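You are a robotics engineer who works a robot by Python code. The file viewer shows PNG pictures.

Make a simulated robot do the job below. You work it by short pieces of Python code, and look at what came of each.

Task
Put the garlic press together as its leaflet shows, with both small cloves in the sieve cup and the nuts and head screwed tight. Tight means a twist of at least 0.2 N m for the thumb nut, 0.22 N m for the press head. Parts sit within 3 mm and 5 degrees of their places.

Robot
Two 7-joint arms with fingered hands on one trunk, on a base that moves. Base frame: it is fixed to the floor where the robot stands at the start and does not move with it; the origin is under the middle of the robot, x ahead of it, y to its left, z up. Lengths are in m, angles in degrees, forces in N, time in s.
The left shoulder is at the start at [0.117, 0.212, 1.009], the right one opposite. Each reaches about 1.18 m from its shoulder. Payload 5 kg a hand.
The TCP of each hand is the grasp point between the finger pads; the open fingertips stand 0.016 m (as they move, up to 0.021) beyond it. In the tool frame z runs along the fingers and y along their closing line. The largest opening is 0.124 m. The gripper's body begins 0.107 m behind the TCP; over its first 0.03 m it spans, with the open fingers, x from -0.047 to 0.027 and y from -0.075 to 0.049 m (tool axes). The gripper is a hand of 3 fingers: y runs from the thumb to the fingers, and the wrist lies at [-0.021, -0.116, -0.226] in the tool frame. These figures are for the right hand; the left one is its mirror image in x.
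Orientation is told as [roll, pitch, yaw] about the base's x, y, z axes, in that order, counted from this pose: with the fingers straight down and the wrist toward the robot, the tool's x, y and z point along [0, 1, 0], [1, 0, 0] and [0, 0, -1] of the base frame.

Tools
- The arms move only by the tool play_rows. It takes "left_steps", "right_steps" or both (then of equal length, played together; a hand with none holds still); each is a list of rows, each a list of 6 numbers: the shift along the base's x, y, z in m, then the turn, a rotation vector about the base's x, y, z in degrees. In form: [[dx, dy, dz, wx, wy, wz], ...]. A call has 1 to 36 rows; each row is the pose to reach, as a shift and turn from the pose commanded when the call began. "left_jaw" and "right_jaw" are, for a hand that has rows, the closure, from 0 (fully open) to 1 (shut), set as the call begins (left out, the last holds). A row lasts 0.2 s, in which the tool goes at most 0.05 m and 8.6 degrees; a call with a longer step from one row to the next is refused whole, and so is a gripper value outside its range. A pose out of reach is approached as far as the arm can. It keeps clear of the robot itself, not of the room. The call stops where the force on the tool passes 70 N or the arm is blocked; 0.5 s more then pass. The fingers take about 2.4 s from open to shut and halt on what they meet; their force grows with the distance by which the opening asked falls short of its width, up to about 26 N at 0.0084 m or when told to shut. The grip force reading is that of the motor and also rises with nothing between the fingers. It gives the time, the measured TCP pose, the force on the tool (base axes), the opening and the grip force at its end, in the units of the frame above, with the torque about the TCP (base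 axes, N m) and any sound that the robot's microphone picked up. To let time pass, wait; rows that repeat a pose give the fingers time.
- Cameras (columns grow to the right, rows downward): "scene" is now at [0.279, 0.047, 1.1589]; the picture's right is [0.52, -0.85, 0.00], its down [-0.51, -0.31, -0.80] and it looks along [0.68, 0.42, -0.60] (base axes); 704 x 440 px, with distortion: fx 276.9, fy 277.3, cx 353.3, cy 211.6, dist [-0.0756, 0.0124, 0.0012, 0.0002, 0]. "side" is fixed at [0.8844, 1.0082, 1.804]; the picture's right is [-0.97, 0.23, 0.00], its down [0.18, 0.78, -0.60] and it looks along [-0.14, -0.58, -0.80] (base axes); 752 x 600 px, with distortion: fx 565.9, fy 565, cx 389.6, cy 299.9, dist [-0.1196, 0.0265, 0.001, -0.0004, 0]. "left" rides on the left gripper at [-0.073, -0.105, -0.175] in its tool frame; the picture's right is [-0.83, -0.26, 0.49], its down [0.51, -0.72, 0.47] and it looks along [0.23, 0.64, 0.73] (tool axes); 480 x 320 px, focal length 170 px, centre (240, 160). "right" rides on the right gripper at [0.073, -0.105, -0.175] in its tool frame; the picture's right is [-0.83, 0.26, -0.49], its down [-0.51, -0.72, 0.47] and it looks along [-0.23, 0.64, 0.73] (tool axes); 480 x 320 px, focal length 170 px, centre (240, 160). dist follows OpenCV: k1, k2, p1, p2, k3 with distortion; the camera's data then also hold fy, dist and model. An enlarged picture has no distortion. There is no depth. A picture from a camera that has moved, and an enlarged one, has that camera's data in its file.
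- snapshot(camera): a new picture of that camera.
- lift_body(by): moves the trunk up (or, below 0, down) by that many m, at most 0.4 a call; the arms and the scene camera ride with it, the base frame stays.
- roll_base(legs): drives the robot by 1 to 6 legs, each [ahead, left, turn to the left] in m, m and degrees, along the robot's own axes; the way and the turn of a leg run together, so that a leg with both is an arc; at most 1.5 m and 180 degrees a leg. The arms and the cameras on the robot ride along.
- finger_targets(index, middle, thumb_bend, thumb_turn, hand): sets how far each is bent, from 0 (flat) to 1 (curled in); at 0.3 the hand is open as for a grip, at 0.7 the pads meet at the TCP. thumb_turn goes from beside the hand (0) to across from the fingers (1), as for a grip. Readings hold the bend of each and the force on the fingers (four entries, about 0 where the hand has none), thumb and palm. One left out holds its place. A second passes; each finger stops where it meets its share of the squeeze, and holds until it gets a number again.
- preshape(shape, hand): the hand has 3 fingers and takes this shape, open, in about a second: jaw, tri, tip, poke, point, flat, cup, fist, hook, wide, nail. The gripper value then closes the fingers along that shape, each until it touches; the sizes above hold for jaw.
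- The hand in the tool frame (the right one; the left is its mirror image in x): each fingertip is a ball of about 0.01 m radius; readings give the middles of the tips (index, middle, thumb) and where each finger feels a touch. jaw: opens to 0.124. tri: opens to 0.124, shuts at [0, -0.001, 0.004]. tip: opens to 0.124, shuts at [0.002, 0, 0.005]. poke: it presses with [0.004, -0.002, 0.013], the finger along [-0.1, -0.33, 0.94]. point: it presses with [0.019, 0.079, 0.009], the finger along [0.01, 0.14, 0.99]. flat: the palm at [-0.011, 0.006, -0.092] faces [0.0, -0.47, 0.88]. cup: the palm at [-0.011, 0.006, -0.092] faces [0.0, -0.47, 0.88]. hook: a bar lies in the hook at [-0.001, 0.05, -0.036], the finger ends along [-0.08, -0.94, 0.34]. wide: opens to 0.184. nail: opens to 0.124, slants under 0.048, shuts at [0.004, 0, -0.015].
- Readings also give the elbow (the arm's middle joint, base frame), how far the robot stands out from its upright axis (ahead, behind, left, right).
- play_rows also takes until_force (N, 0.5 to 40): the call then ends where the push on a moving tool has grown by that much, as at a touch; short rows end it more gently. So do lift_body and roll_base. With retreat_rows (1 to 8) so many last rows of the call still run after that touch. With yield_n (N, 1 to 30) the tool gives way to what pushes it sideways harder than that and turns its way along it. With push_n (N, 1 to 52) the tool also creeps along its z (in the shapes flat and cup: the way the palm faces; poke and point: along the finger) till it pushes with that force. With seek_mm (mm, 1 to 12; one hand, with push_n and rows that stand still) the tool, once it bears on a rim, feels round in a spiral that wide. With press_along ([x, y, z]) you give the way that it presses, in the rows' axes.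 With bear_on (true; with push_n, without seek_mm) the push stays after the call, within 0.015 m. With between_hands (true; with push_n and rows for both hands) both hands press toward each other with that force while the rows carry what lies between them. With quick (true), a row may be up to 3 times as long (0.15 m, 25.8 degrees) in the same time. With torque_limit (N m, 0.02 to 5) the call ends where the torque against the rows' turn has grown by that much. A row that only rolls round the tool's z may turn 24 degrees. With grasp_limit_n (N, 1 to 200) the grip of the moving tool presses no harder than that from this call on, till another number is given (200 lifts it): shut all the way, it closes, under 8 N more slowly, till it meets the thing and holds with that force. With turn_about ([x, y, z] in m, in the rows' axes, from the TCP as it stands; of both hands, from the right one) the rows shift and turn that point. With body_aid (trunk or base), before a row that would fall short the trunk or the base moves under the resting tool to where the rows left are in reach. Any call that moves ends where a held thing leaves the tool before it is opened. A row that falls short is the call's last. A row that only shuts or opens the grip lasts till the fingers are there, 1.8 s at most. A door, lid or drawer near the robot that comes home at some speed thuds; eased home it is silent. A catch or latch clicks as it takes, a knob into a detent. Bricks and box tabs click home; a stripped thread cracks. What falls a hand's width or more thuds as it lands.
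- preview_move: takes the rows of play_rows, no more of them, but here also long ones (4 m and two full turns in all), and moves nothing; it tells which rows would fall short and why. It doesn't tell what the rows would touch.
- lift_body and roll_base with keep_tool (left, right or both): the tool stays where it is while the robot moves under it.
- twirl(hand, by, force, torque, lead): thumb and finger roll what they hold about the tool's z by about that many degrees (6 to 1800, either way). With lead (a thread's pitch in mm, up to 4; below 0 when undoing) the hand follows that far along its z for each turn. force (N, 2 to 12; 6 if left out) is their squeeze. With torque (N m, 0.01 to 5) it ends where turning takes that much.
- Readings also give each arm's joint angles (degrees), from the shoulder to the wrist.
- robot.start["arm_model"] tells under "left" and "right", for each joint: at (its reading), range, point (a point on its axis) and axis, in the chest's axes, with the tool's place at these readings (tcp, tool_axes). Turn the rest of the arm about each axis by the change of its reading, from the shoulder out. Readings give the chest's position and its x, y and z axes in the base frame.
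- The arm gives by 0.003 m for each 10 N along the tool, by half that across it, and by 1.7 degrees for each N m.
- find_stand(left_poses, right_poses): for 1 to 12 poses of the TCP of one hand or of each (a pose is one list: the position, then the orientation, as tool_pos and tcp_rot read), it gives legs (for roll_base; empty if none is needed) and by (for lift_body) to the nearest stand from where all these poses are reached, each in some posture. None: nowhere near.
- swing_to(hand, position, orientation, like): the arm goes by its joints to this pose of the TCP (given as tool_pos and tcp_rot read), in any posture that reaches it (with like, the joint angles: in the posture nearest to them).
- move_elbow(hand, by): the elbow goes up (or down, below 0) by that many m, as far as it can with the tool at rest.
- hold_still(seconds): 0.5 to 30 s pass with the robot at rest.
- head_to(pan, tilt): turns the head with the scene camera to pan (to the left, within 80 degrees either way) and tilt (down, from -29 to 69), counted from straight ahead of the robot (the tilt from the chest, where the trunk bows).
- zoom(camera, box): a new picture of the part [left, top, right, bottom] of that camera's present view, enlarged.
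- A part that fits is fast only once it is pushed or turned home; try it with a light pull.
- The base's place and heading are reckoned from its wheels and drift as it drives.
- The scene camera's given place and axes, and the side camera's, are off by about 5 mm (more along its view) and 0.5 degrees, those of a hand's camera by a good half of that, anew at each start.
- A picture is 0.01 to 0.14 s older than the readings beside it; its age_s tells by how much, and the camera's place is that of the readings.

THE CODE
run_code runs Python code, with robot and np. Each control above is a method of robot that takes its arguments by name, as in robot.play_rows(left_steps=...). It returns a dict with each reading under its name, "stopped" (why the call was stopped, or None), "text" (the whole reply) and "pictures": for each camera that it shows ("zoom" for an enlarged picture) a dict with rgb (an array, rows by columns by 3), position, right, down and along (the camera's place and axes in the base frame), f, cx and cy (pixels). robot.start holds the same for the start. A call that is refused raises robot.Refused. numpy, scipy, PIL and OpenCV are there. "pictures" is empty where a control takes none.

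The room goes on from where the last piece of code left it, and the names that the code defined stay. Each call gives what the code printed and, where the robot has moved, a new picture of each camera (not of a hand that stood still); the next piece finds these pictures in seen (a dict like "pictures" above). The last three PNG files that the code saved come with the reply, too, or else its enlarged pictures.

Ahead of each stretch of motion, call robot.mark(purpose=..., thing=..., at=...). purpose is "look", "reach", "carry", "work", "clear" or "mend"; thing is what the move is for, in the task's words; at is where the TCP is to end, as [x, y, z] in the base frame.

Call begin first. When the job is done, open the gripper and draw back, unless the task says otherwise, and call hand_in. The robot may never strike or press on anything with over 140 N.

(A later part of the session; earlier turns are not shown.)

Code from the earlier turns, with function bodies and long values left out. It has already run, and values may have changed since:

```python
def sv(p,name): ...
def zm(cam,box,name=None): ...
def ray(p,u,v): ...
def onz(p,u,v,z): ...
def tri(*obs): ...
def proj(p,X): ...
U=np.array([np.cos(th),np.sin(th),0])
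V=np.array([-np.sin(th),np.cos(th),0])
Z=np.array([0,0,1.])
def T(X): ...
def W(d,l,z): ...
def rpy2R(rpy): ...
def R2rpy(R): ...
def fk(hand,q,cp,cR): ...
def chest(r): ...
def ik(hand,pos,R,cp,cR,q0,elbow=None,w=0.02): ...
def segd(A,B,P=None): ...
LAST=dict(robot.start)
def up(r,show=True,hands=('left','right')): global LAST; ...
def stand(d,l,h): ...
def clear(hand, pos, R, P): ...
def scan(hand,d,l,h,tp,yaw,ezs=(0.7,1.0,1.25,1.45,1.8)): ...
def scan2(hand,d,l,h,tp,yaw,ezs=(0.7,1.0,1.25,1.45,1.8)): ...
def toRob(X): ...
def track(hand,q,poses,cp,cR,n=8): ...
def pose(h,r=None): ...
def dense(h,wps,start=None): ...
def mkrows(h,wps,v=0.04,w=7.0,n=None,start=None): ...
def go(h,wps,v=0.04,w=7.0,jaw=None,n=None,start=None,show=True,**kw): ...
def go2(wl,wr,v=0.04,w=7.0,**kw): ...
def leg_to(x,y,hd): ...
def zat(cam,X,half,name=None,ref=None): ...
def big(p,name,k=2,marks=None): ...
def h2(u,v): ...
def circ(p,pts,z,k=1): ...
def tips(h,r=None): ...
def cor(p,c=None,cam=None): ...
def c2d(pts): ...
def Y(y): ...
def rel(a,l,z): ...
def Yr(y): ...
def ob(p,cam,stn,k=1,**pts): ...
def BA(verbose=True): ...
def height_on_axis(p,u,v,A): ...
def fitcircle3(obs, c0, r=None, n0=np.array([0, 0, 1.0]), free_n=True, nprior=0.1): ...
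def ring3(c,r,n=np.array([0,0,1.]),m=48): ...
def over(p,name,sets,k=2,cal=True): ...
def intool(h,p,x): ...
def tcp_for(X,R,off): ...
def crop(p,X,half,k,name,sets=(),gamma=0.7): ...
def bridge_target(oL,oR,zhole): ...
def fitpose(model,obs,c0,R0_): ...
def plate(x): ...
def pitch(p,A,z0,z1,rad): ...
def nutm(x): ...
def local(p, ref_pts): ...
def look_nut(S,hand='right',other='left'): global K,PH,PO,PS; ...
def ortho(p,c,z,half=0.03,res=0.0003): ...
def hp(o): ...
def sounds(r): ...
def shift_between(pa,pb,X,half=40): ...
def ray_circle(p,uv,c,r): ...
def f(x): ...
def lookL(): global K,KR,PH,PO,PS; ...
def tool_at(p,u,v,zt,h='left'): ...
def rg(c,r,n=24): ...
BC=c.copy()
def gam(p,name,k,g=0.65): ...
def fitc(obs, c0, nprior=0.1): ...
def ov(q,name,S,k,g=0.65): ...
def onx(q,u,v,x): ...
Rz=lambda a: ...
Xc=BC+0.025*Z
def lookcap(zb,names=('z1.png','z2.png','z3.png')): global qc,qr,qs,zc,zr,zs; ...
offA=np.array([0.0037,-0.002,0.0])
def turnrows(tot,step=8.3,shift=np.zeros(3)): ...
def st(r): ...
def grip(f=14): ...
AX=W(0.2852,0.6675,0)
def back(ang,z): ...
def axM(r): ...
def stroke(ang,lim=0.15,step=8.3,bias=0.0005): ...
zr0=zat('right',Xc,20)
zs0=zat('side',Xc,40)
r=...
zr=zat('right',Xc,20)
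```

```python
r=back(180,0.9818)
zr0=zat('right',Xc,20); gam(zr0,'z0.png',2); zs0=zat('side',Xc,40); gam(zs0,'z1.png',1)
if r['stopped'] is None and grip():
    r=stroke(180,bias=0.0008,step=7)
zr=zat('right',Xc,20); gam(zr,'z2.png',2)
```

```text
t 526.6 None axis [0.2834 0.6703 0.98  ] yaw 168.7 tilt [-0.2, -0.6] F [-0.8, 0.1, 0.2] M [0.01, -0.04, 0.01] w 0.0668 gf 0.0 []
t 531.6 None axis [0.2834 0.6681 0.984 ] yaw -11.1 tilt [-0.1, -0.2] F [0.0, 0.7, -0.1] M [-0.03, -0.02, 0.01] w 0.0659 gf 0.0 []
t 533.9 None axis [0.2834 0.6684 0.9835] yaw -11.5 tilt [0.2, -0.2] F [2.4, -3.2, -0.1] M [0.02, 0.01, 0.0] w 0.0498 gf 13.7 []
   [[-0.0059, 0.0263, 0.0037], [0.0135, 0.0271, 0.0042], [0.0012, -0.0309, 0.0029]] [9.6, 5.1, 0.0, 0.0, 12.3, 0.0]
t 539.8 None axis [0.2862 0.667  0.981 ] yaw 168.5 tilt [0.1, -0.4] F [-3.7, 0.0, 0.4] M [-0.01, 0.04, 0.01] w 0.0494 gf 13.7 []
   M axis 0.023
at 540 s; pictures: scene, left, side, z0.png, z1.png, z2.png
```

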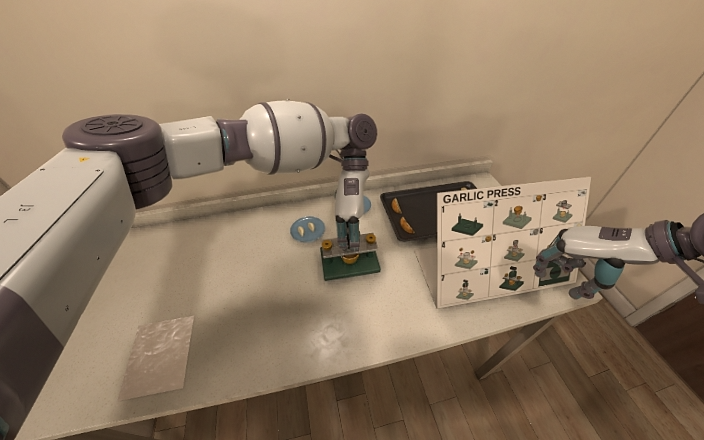

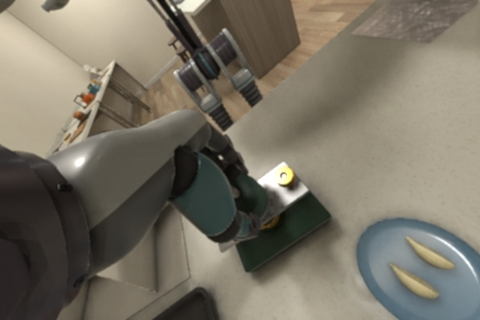

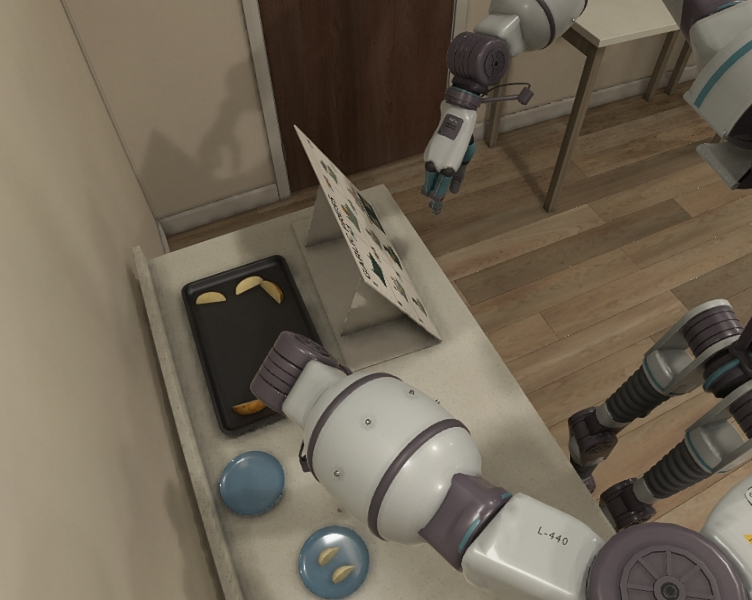

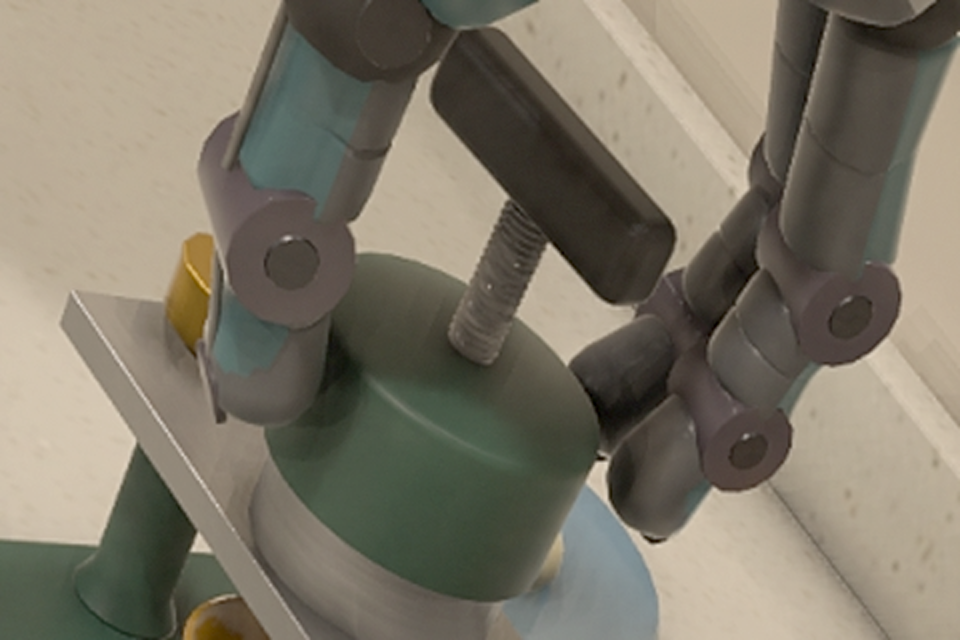

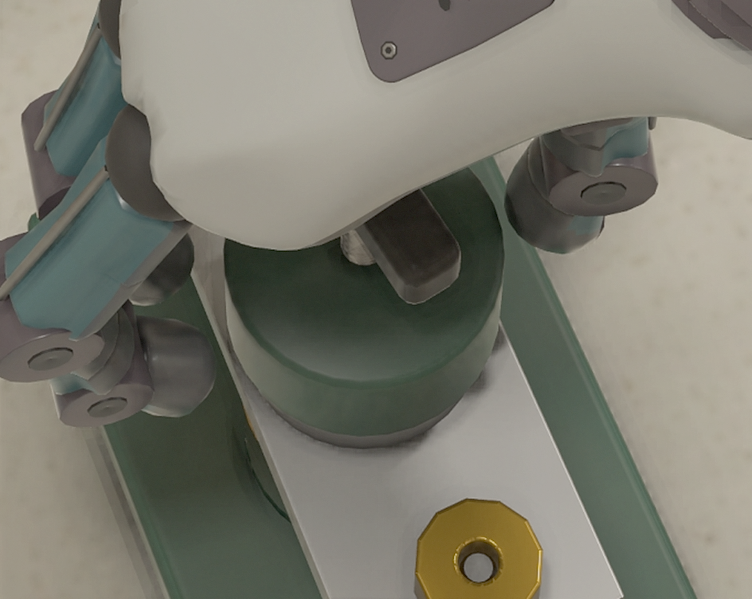

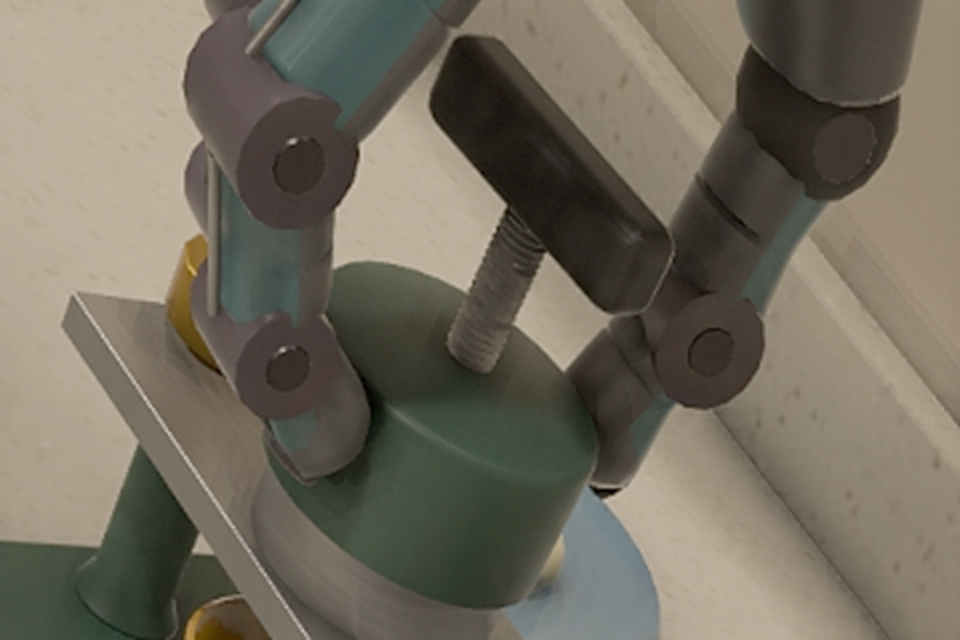

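```python
r=back(180,0.9795)
zr0=zat('right',Xc,20); gam(zr0,'z0.png',2); zs0=zat('side',Xc,40); gam(zs0,'z1.png',1)
if r['stopped'] is None and grip():
    r=stroke(180,bias=0.0008,step=7)
zr=zat('right',Xc,20); gam(zr,'z2.png',2)
```

```text
t 541.1 None axis [0.2881 0.6667 0.9828] yaw 168.4 tilt [0.0, -0.2] F [-0.3, 0.7, 0.4] M [0.0, 0.01, 0.0] w 0.0659 gf 0.1 []
t 546.8 None axis [0.2854 0.6673 0.9784] yaw -11.4 tilt [0.0, -0.6] F [0.3, -0.3, 1.3] M [0.04, 0.0, 0.02] w 0.066 gf 0.0 []
t 548.5 None axis [0.2855 0.6674 0.9779] yaw -11.4 tilt [-0.1, -0.6] F [0.3, 0.0, -0.6] M [0.01, 0.0, -0.05] w 0.049 gf 14.1 []
   [[-0.007, 0.024, 0.0057], [0.0131, 0.0246, 0.0048], [0.0006, -0.0322, 0.0035]] [9.6, 5.3, 0.0, 0.1, 14.2, 0.0]
t 550.2 stopped in row 6 (left hand): the torque grew by the amount asked; the commanded pose is now the measured one axis [0.2868 0.6668 0.9783] yaw -38.1 tilt [0.4, -0.4] F [-1.7, -1.4, 0.5] M [-0.04, -0.04, 0.02] w 0.047 gf 14.3 []
   M axis 0.01
at 550 s; pictures: scene, left, side, z0.png, z1.png, z2.png
```

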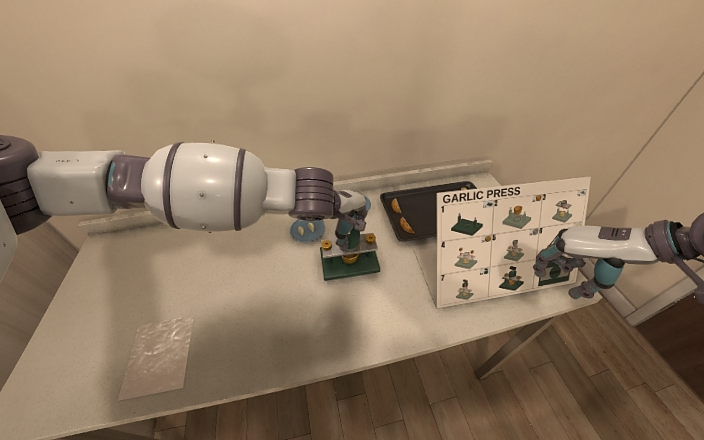

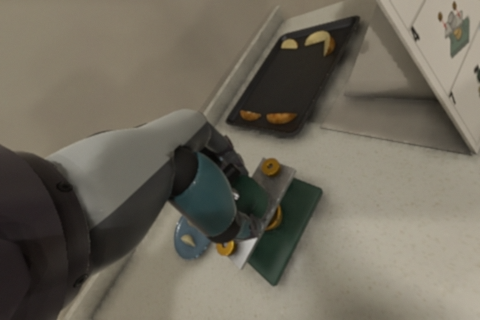

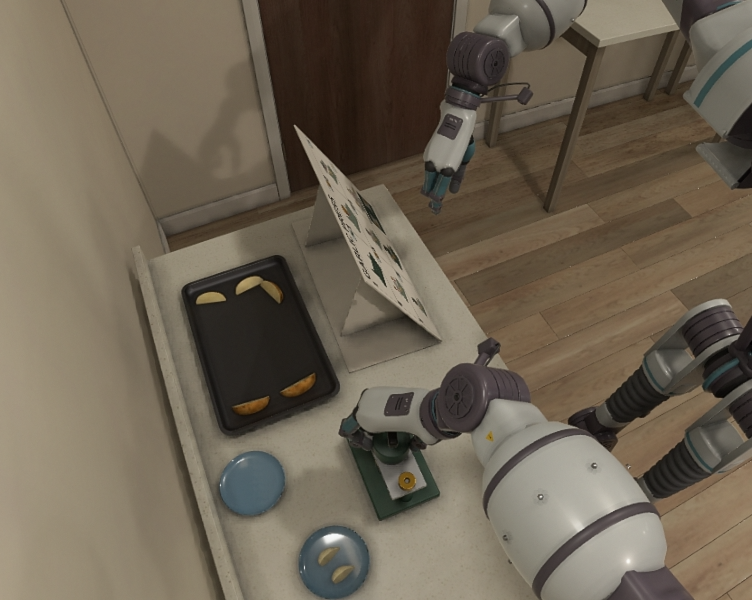

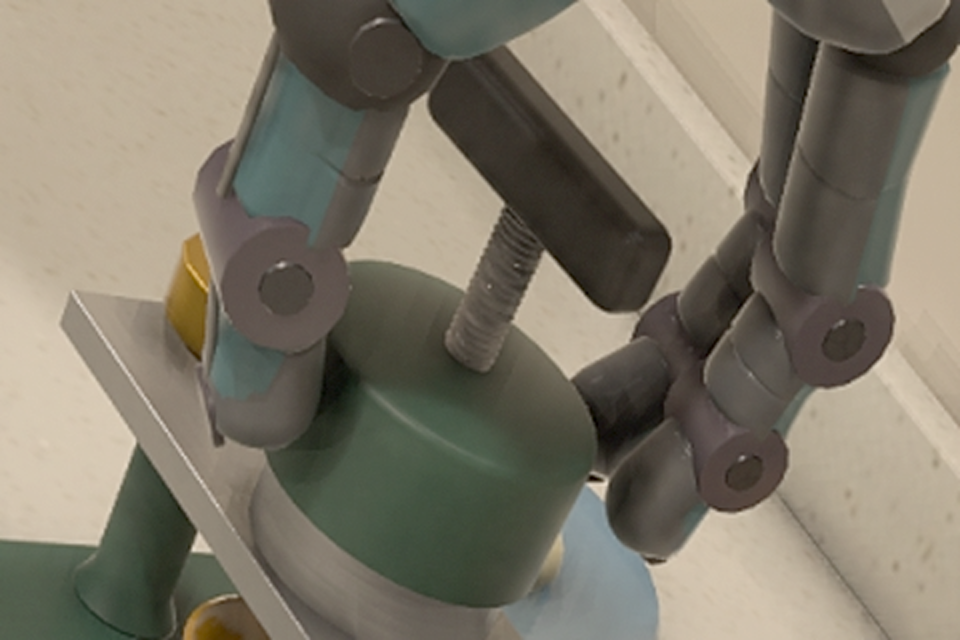

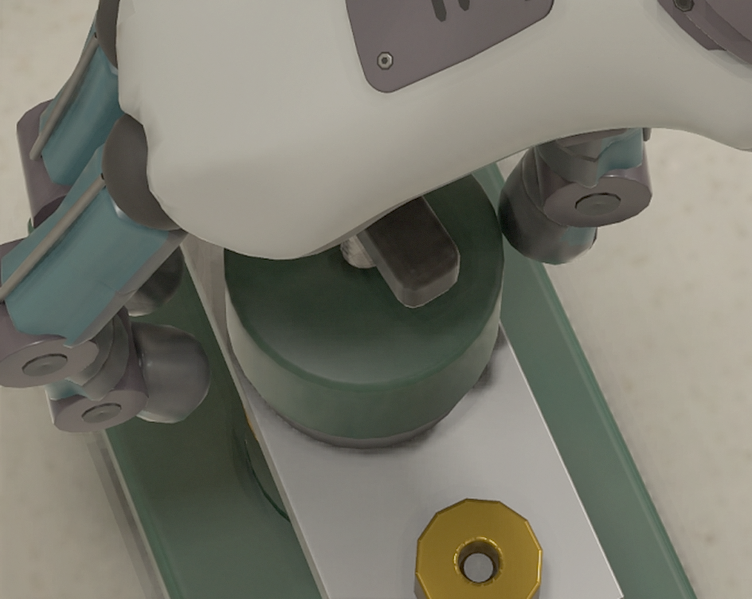

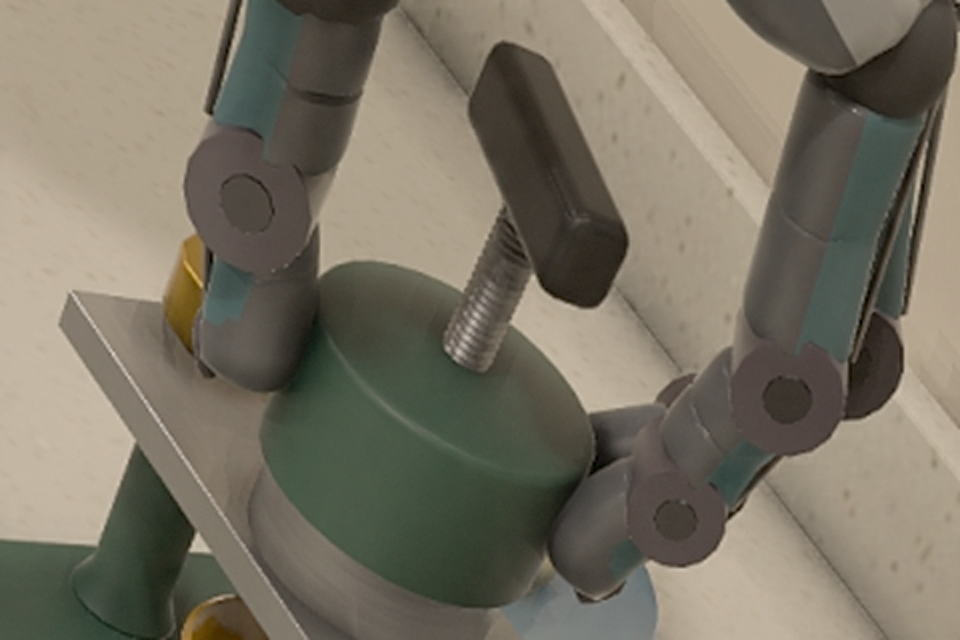

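```python
t,R=pose('left')
rows=[[0,0,-0.00001*i,0,0,-1.6*i] for i in range(1,35)]
r=up(robot.play_rows(left_steps=rows,turn_about=[float(x) for x in np.r_[AX[:2]-t[:2],0]],torque_limit=0.31),show=False); st(r); print(axM(r))
print([l for l in r['text'].split('\n') if not l.startswith(('left_','right_','chest','stands','head','robot','trunk'))])
print(r.get('left_touch'),LAST['left_finger forces'])
zr=zat('right',Xc,20); gam(zr,'z2.png',2); zs0=zat('side',Xc,40); gam(zs0,'z1.png',1)
```

```text
t 551.5 stopped in row 4 (left hand): the torque grew by the amount asked; the commanded pose is now the measured one axis [0.2869 0.667  0.978 ] yaw -42.1 tilt [0.4, -0.5] F [1.3, -0.1, 0.5] M [-0.07, -0.02, 0.34] w 0.0475 gf 13.6 []
0.345
['time: 551.5', "left joints allow a turn about the tool's z of: [30.0, -120.0]", 'stopped in row 4 (left hand): the torque grew by the amount asked; the commanded pose is now the measured one']
[[-0.0067, 0.0237, 0.0046], [0.0139, 0.0243, 0.0048], [0.0008, -0.0315, 0.0031]] [8.7, 6.1, 0.0, 0.1, 15.0, 0.1]
at 551 s; pictures: scene, left, side, z2.png, z1.png
```

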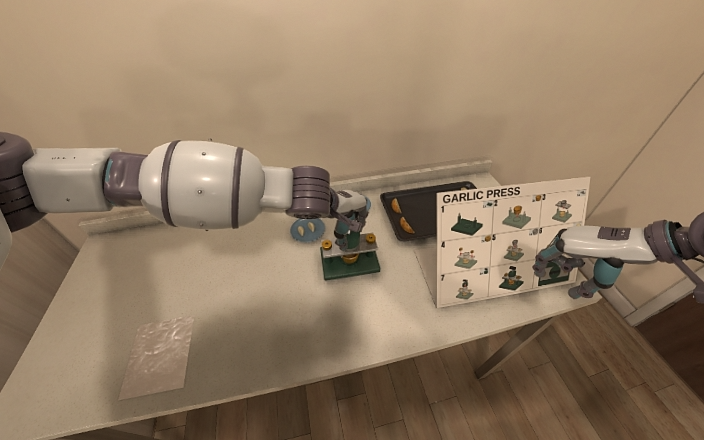

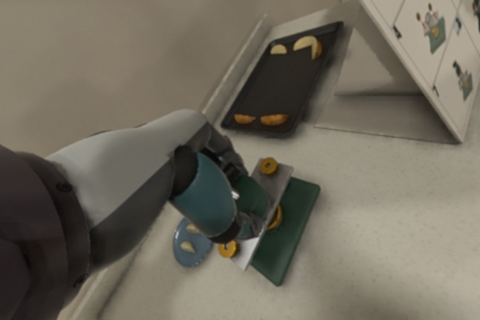

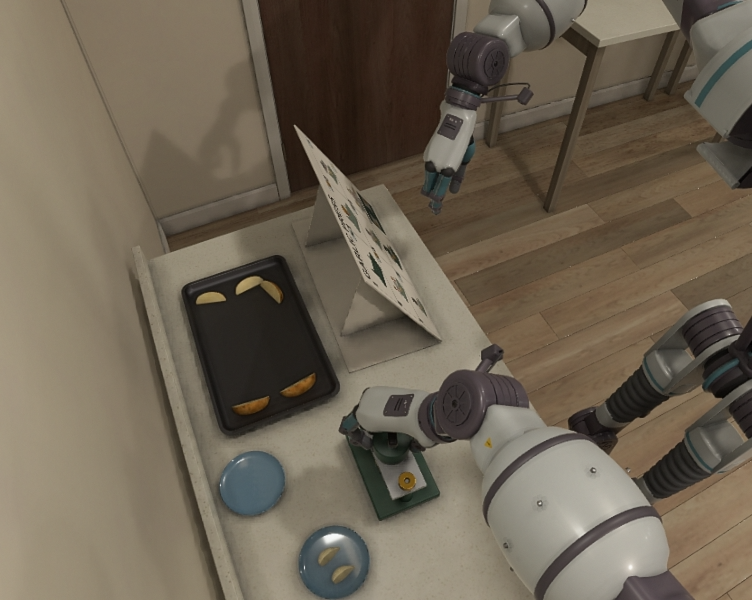

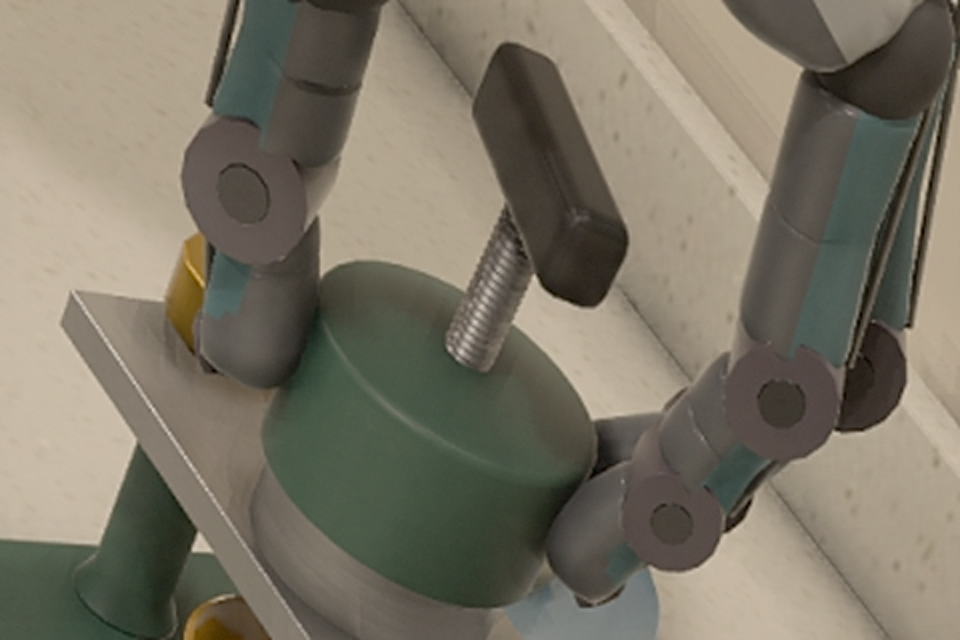

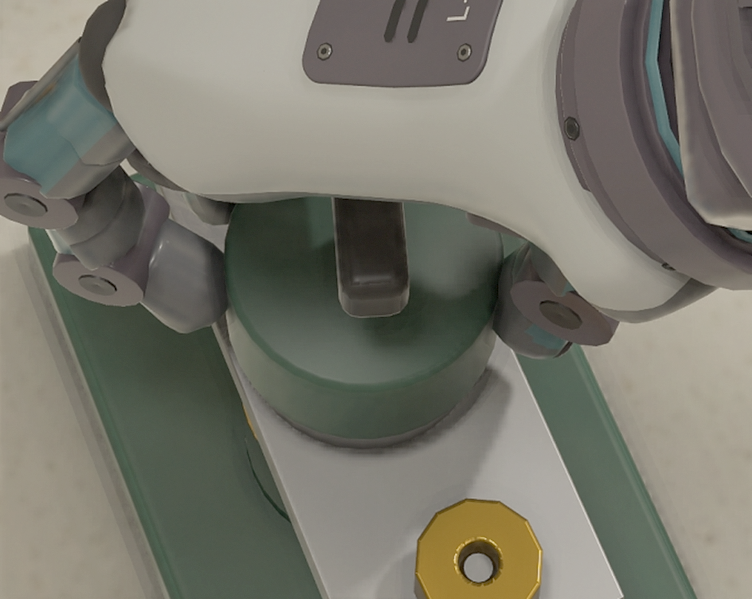

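```python
t,R=pose('left'); end=W(0.10,0.86,1.12)
robot.mark(purpose='clear',thing='press head',at=[float(x) for x in end])
r=up(robot.play_rows(left_steps=[[0]*6],left_jaw=0.36),show=False); st(r)
if LAST['left_grip_width']>0.07:
    t,R=pose('left')
    r=go('left',[(t+0.05*Z,R),(t+0.095*Z-0.006*U+0.006*V,R),(W(0.21,0.75,1.115),Y(-38)),(end,Y(-35))],v=0.035,jaw=0.2)
    print(sounds(r))
zc=zat('scene',BC-0.02*Z,38); zs=zat('side',BC-0.02*Z,62); zr=zat('right',BC-0.01*Z,34)
gam(zc,'z1.png',1,0.75); gam(zs,'z2.png',1,0.75); gam(zr,'z3.png',2,0.75)
```

```text
t 552.9 None axis [0.287  0.6671 0.9781] yaw -42.7 tilt [0.4, -0.4] F [-0.4, 0.3, 0.1] M [0.01, 0.01, 0.03] w 0.0808 gf 0.1 []
t 555.4 stopped: None
  left pos [0.6511, 0.7948, 1.1176] T [0.1575 0.803  1.1176] rot [-0.2, -0.1, -25.1] F [0.8, 0.5, -0.1] M [0.0, 0.0, 0.03] w 0.0992 gf 0.1
    q [106.5, 58.0, -104.2, 143.9, 52.1, -65.4, 69.1] elbowT [0.0821 1.3273 1.4058]
[]
at 555 s; pictures: scene, left, side, z1.png, z2.png, z3.png
```

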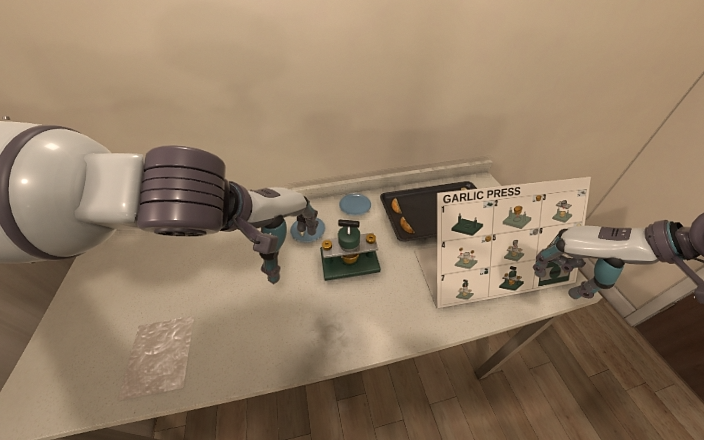

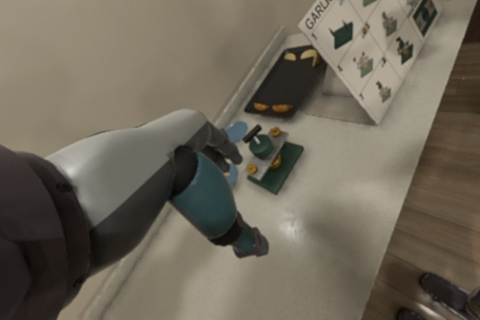

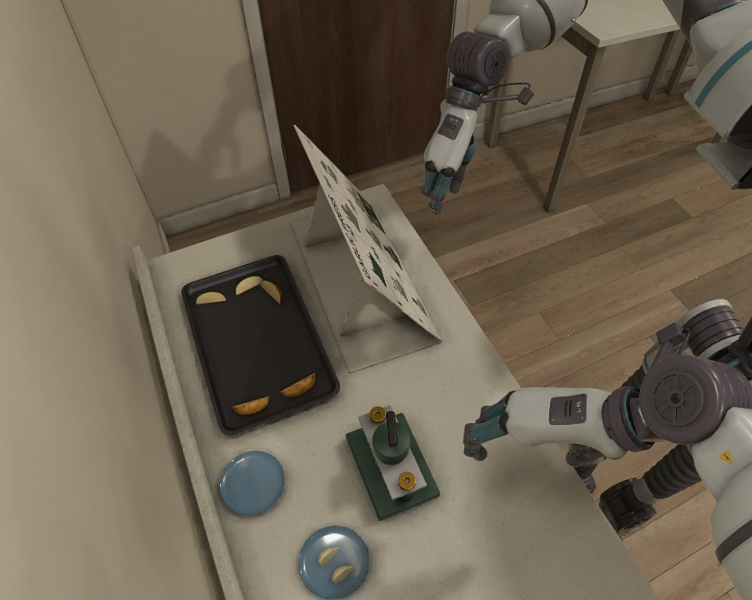

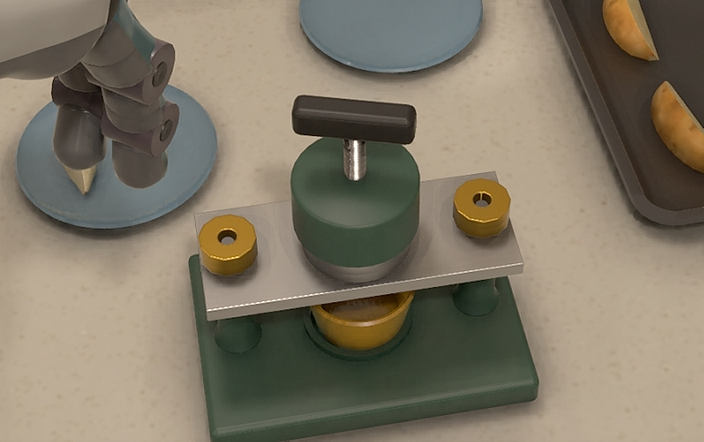

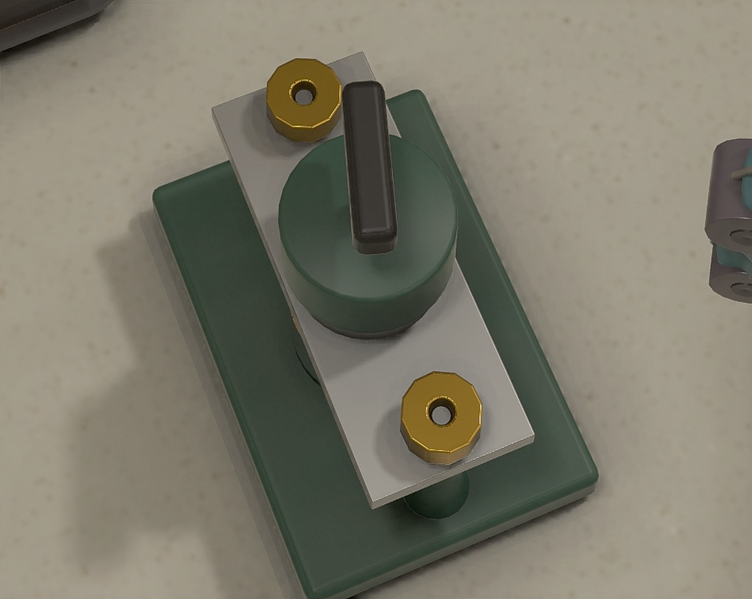

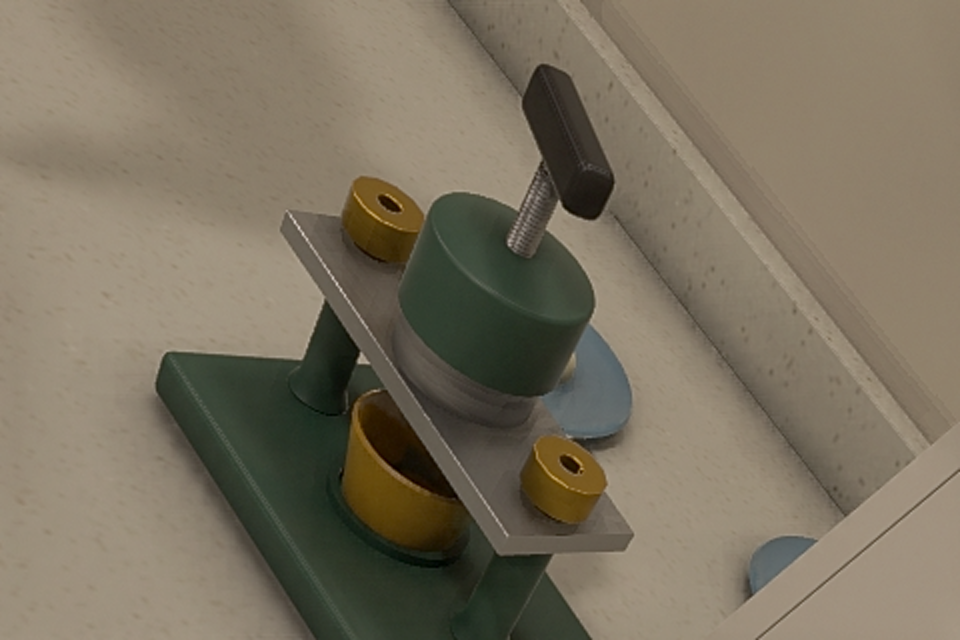

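```python
zL=zm('scene',[420,170,620,315]); gam(zL,'z1.png',1,0.9)
zB=zat('scene',np.r_[BC[:2],0.89],18); qB=cor(zB)
zBr=zat('right',np.r_[BC[:2],0.89],18)
gam(zB,'z2.png',1,0.55); gam(zBr,'z3.png',2,0.55)
qs=cor(zs); print(T(onz(qs,442,410,0.954)),T(onz(qs,303,93,0.954)),T(circ(qs,[(279,215),(458,215),(368,298),(303,155),(435,160)],0.981)[0]))
```

```text
[0.2865 0.7276 0.954 ] [0.2822 0.6079 0.954 ] [0.2849 0.6669 0.981 ]
at 555 s; pictures: z1.png, z2.png, z3.png
```

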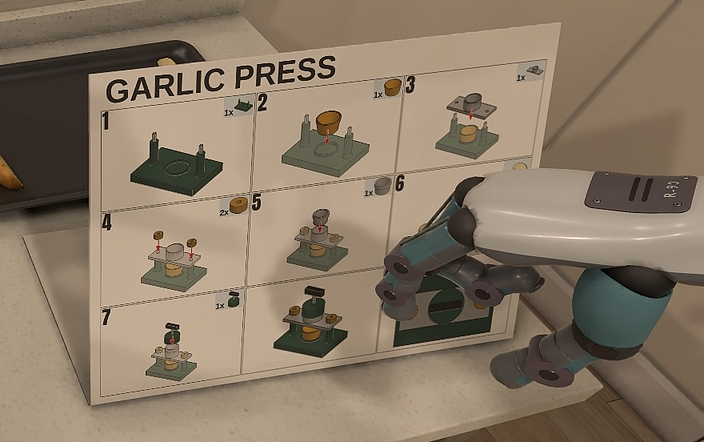

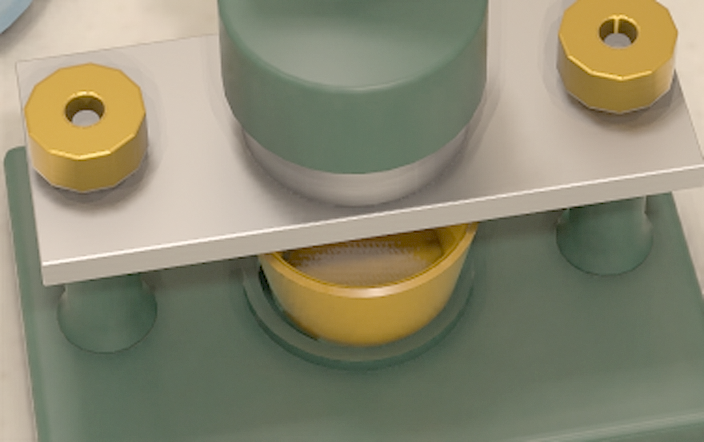

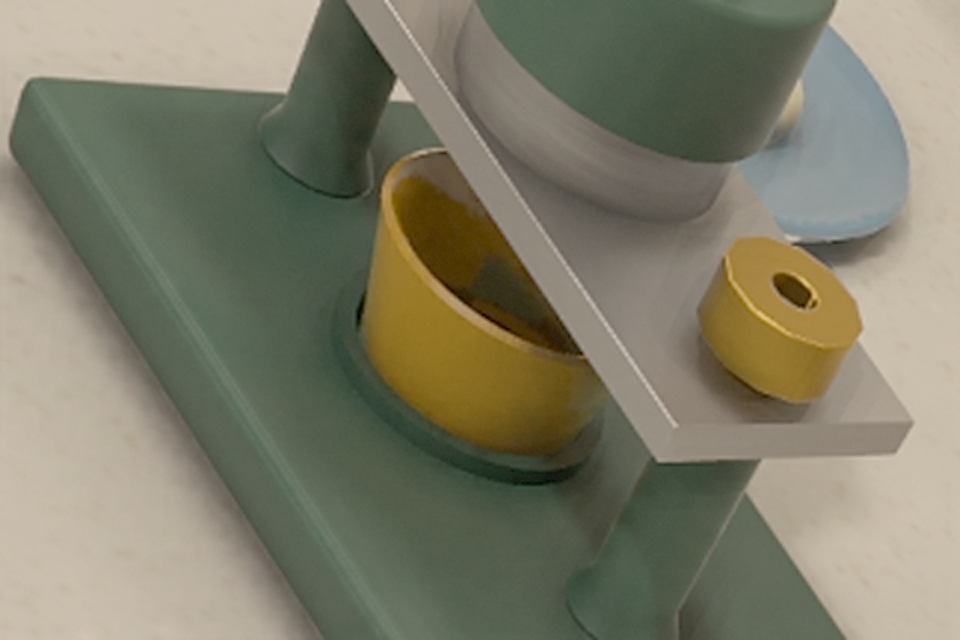

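Request:
hand_in()

```text
Handed in.
```

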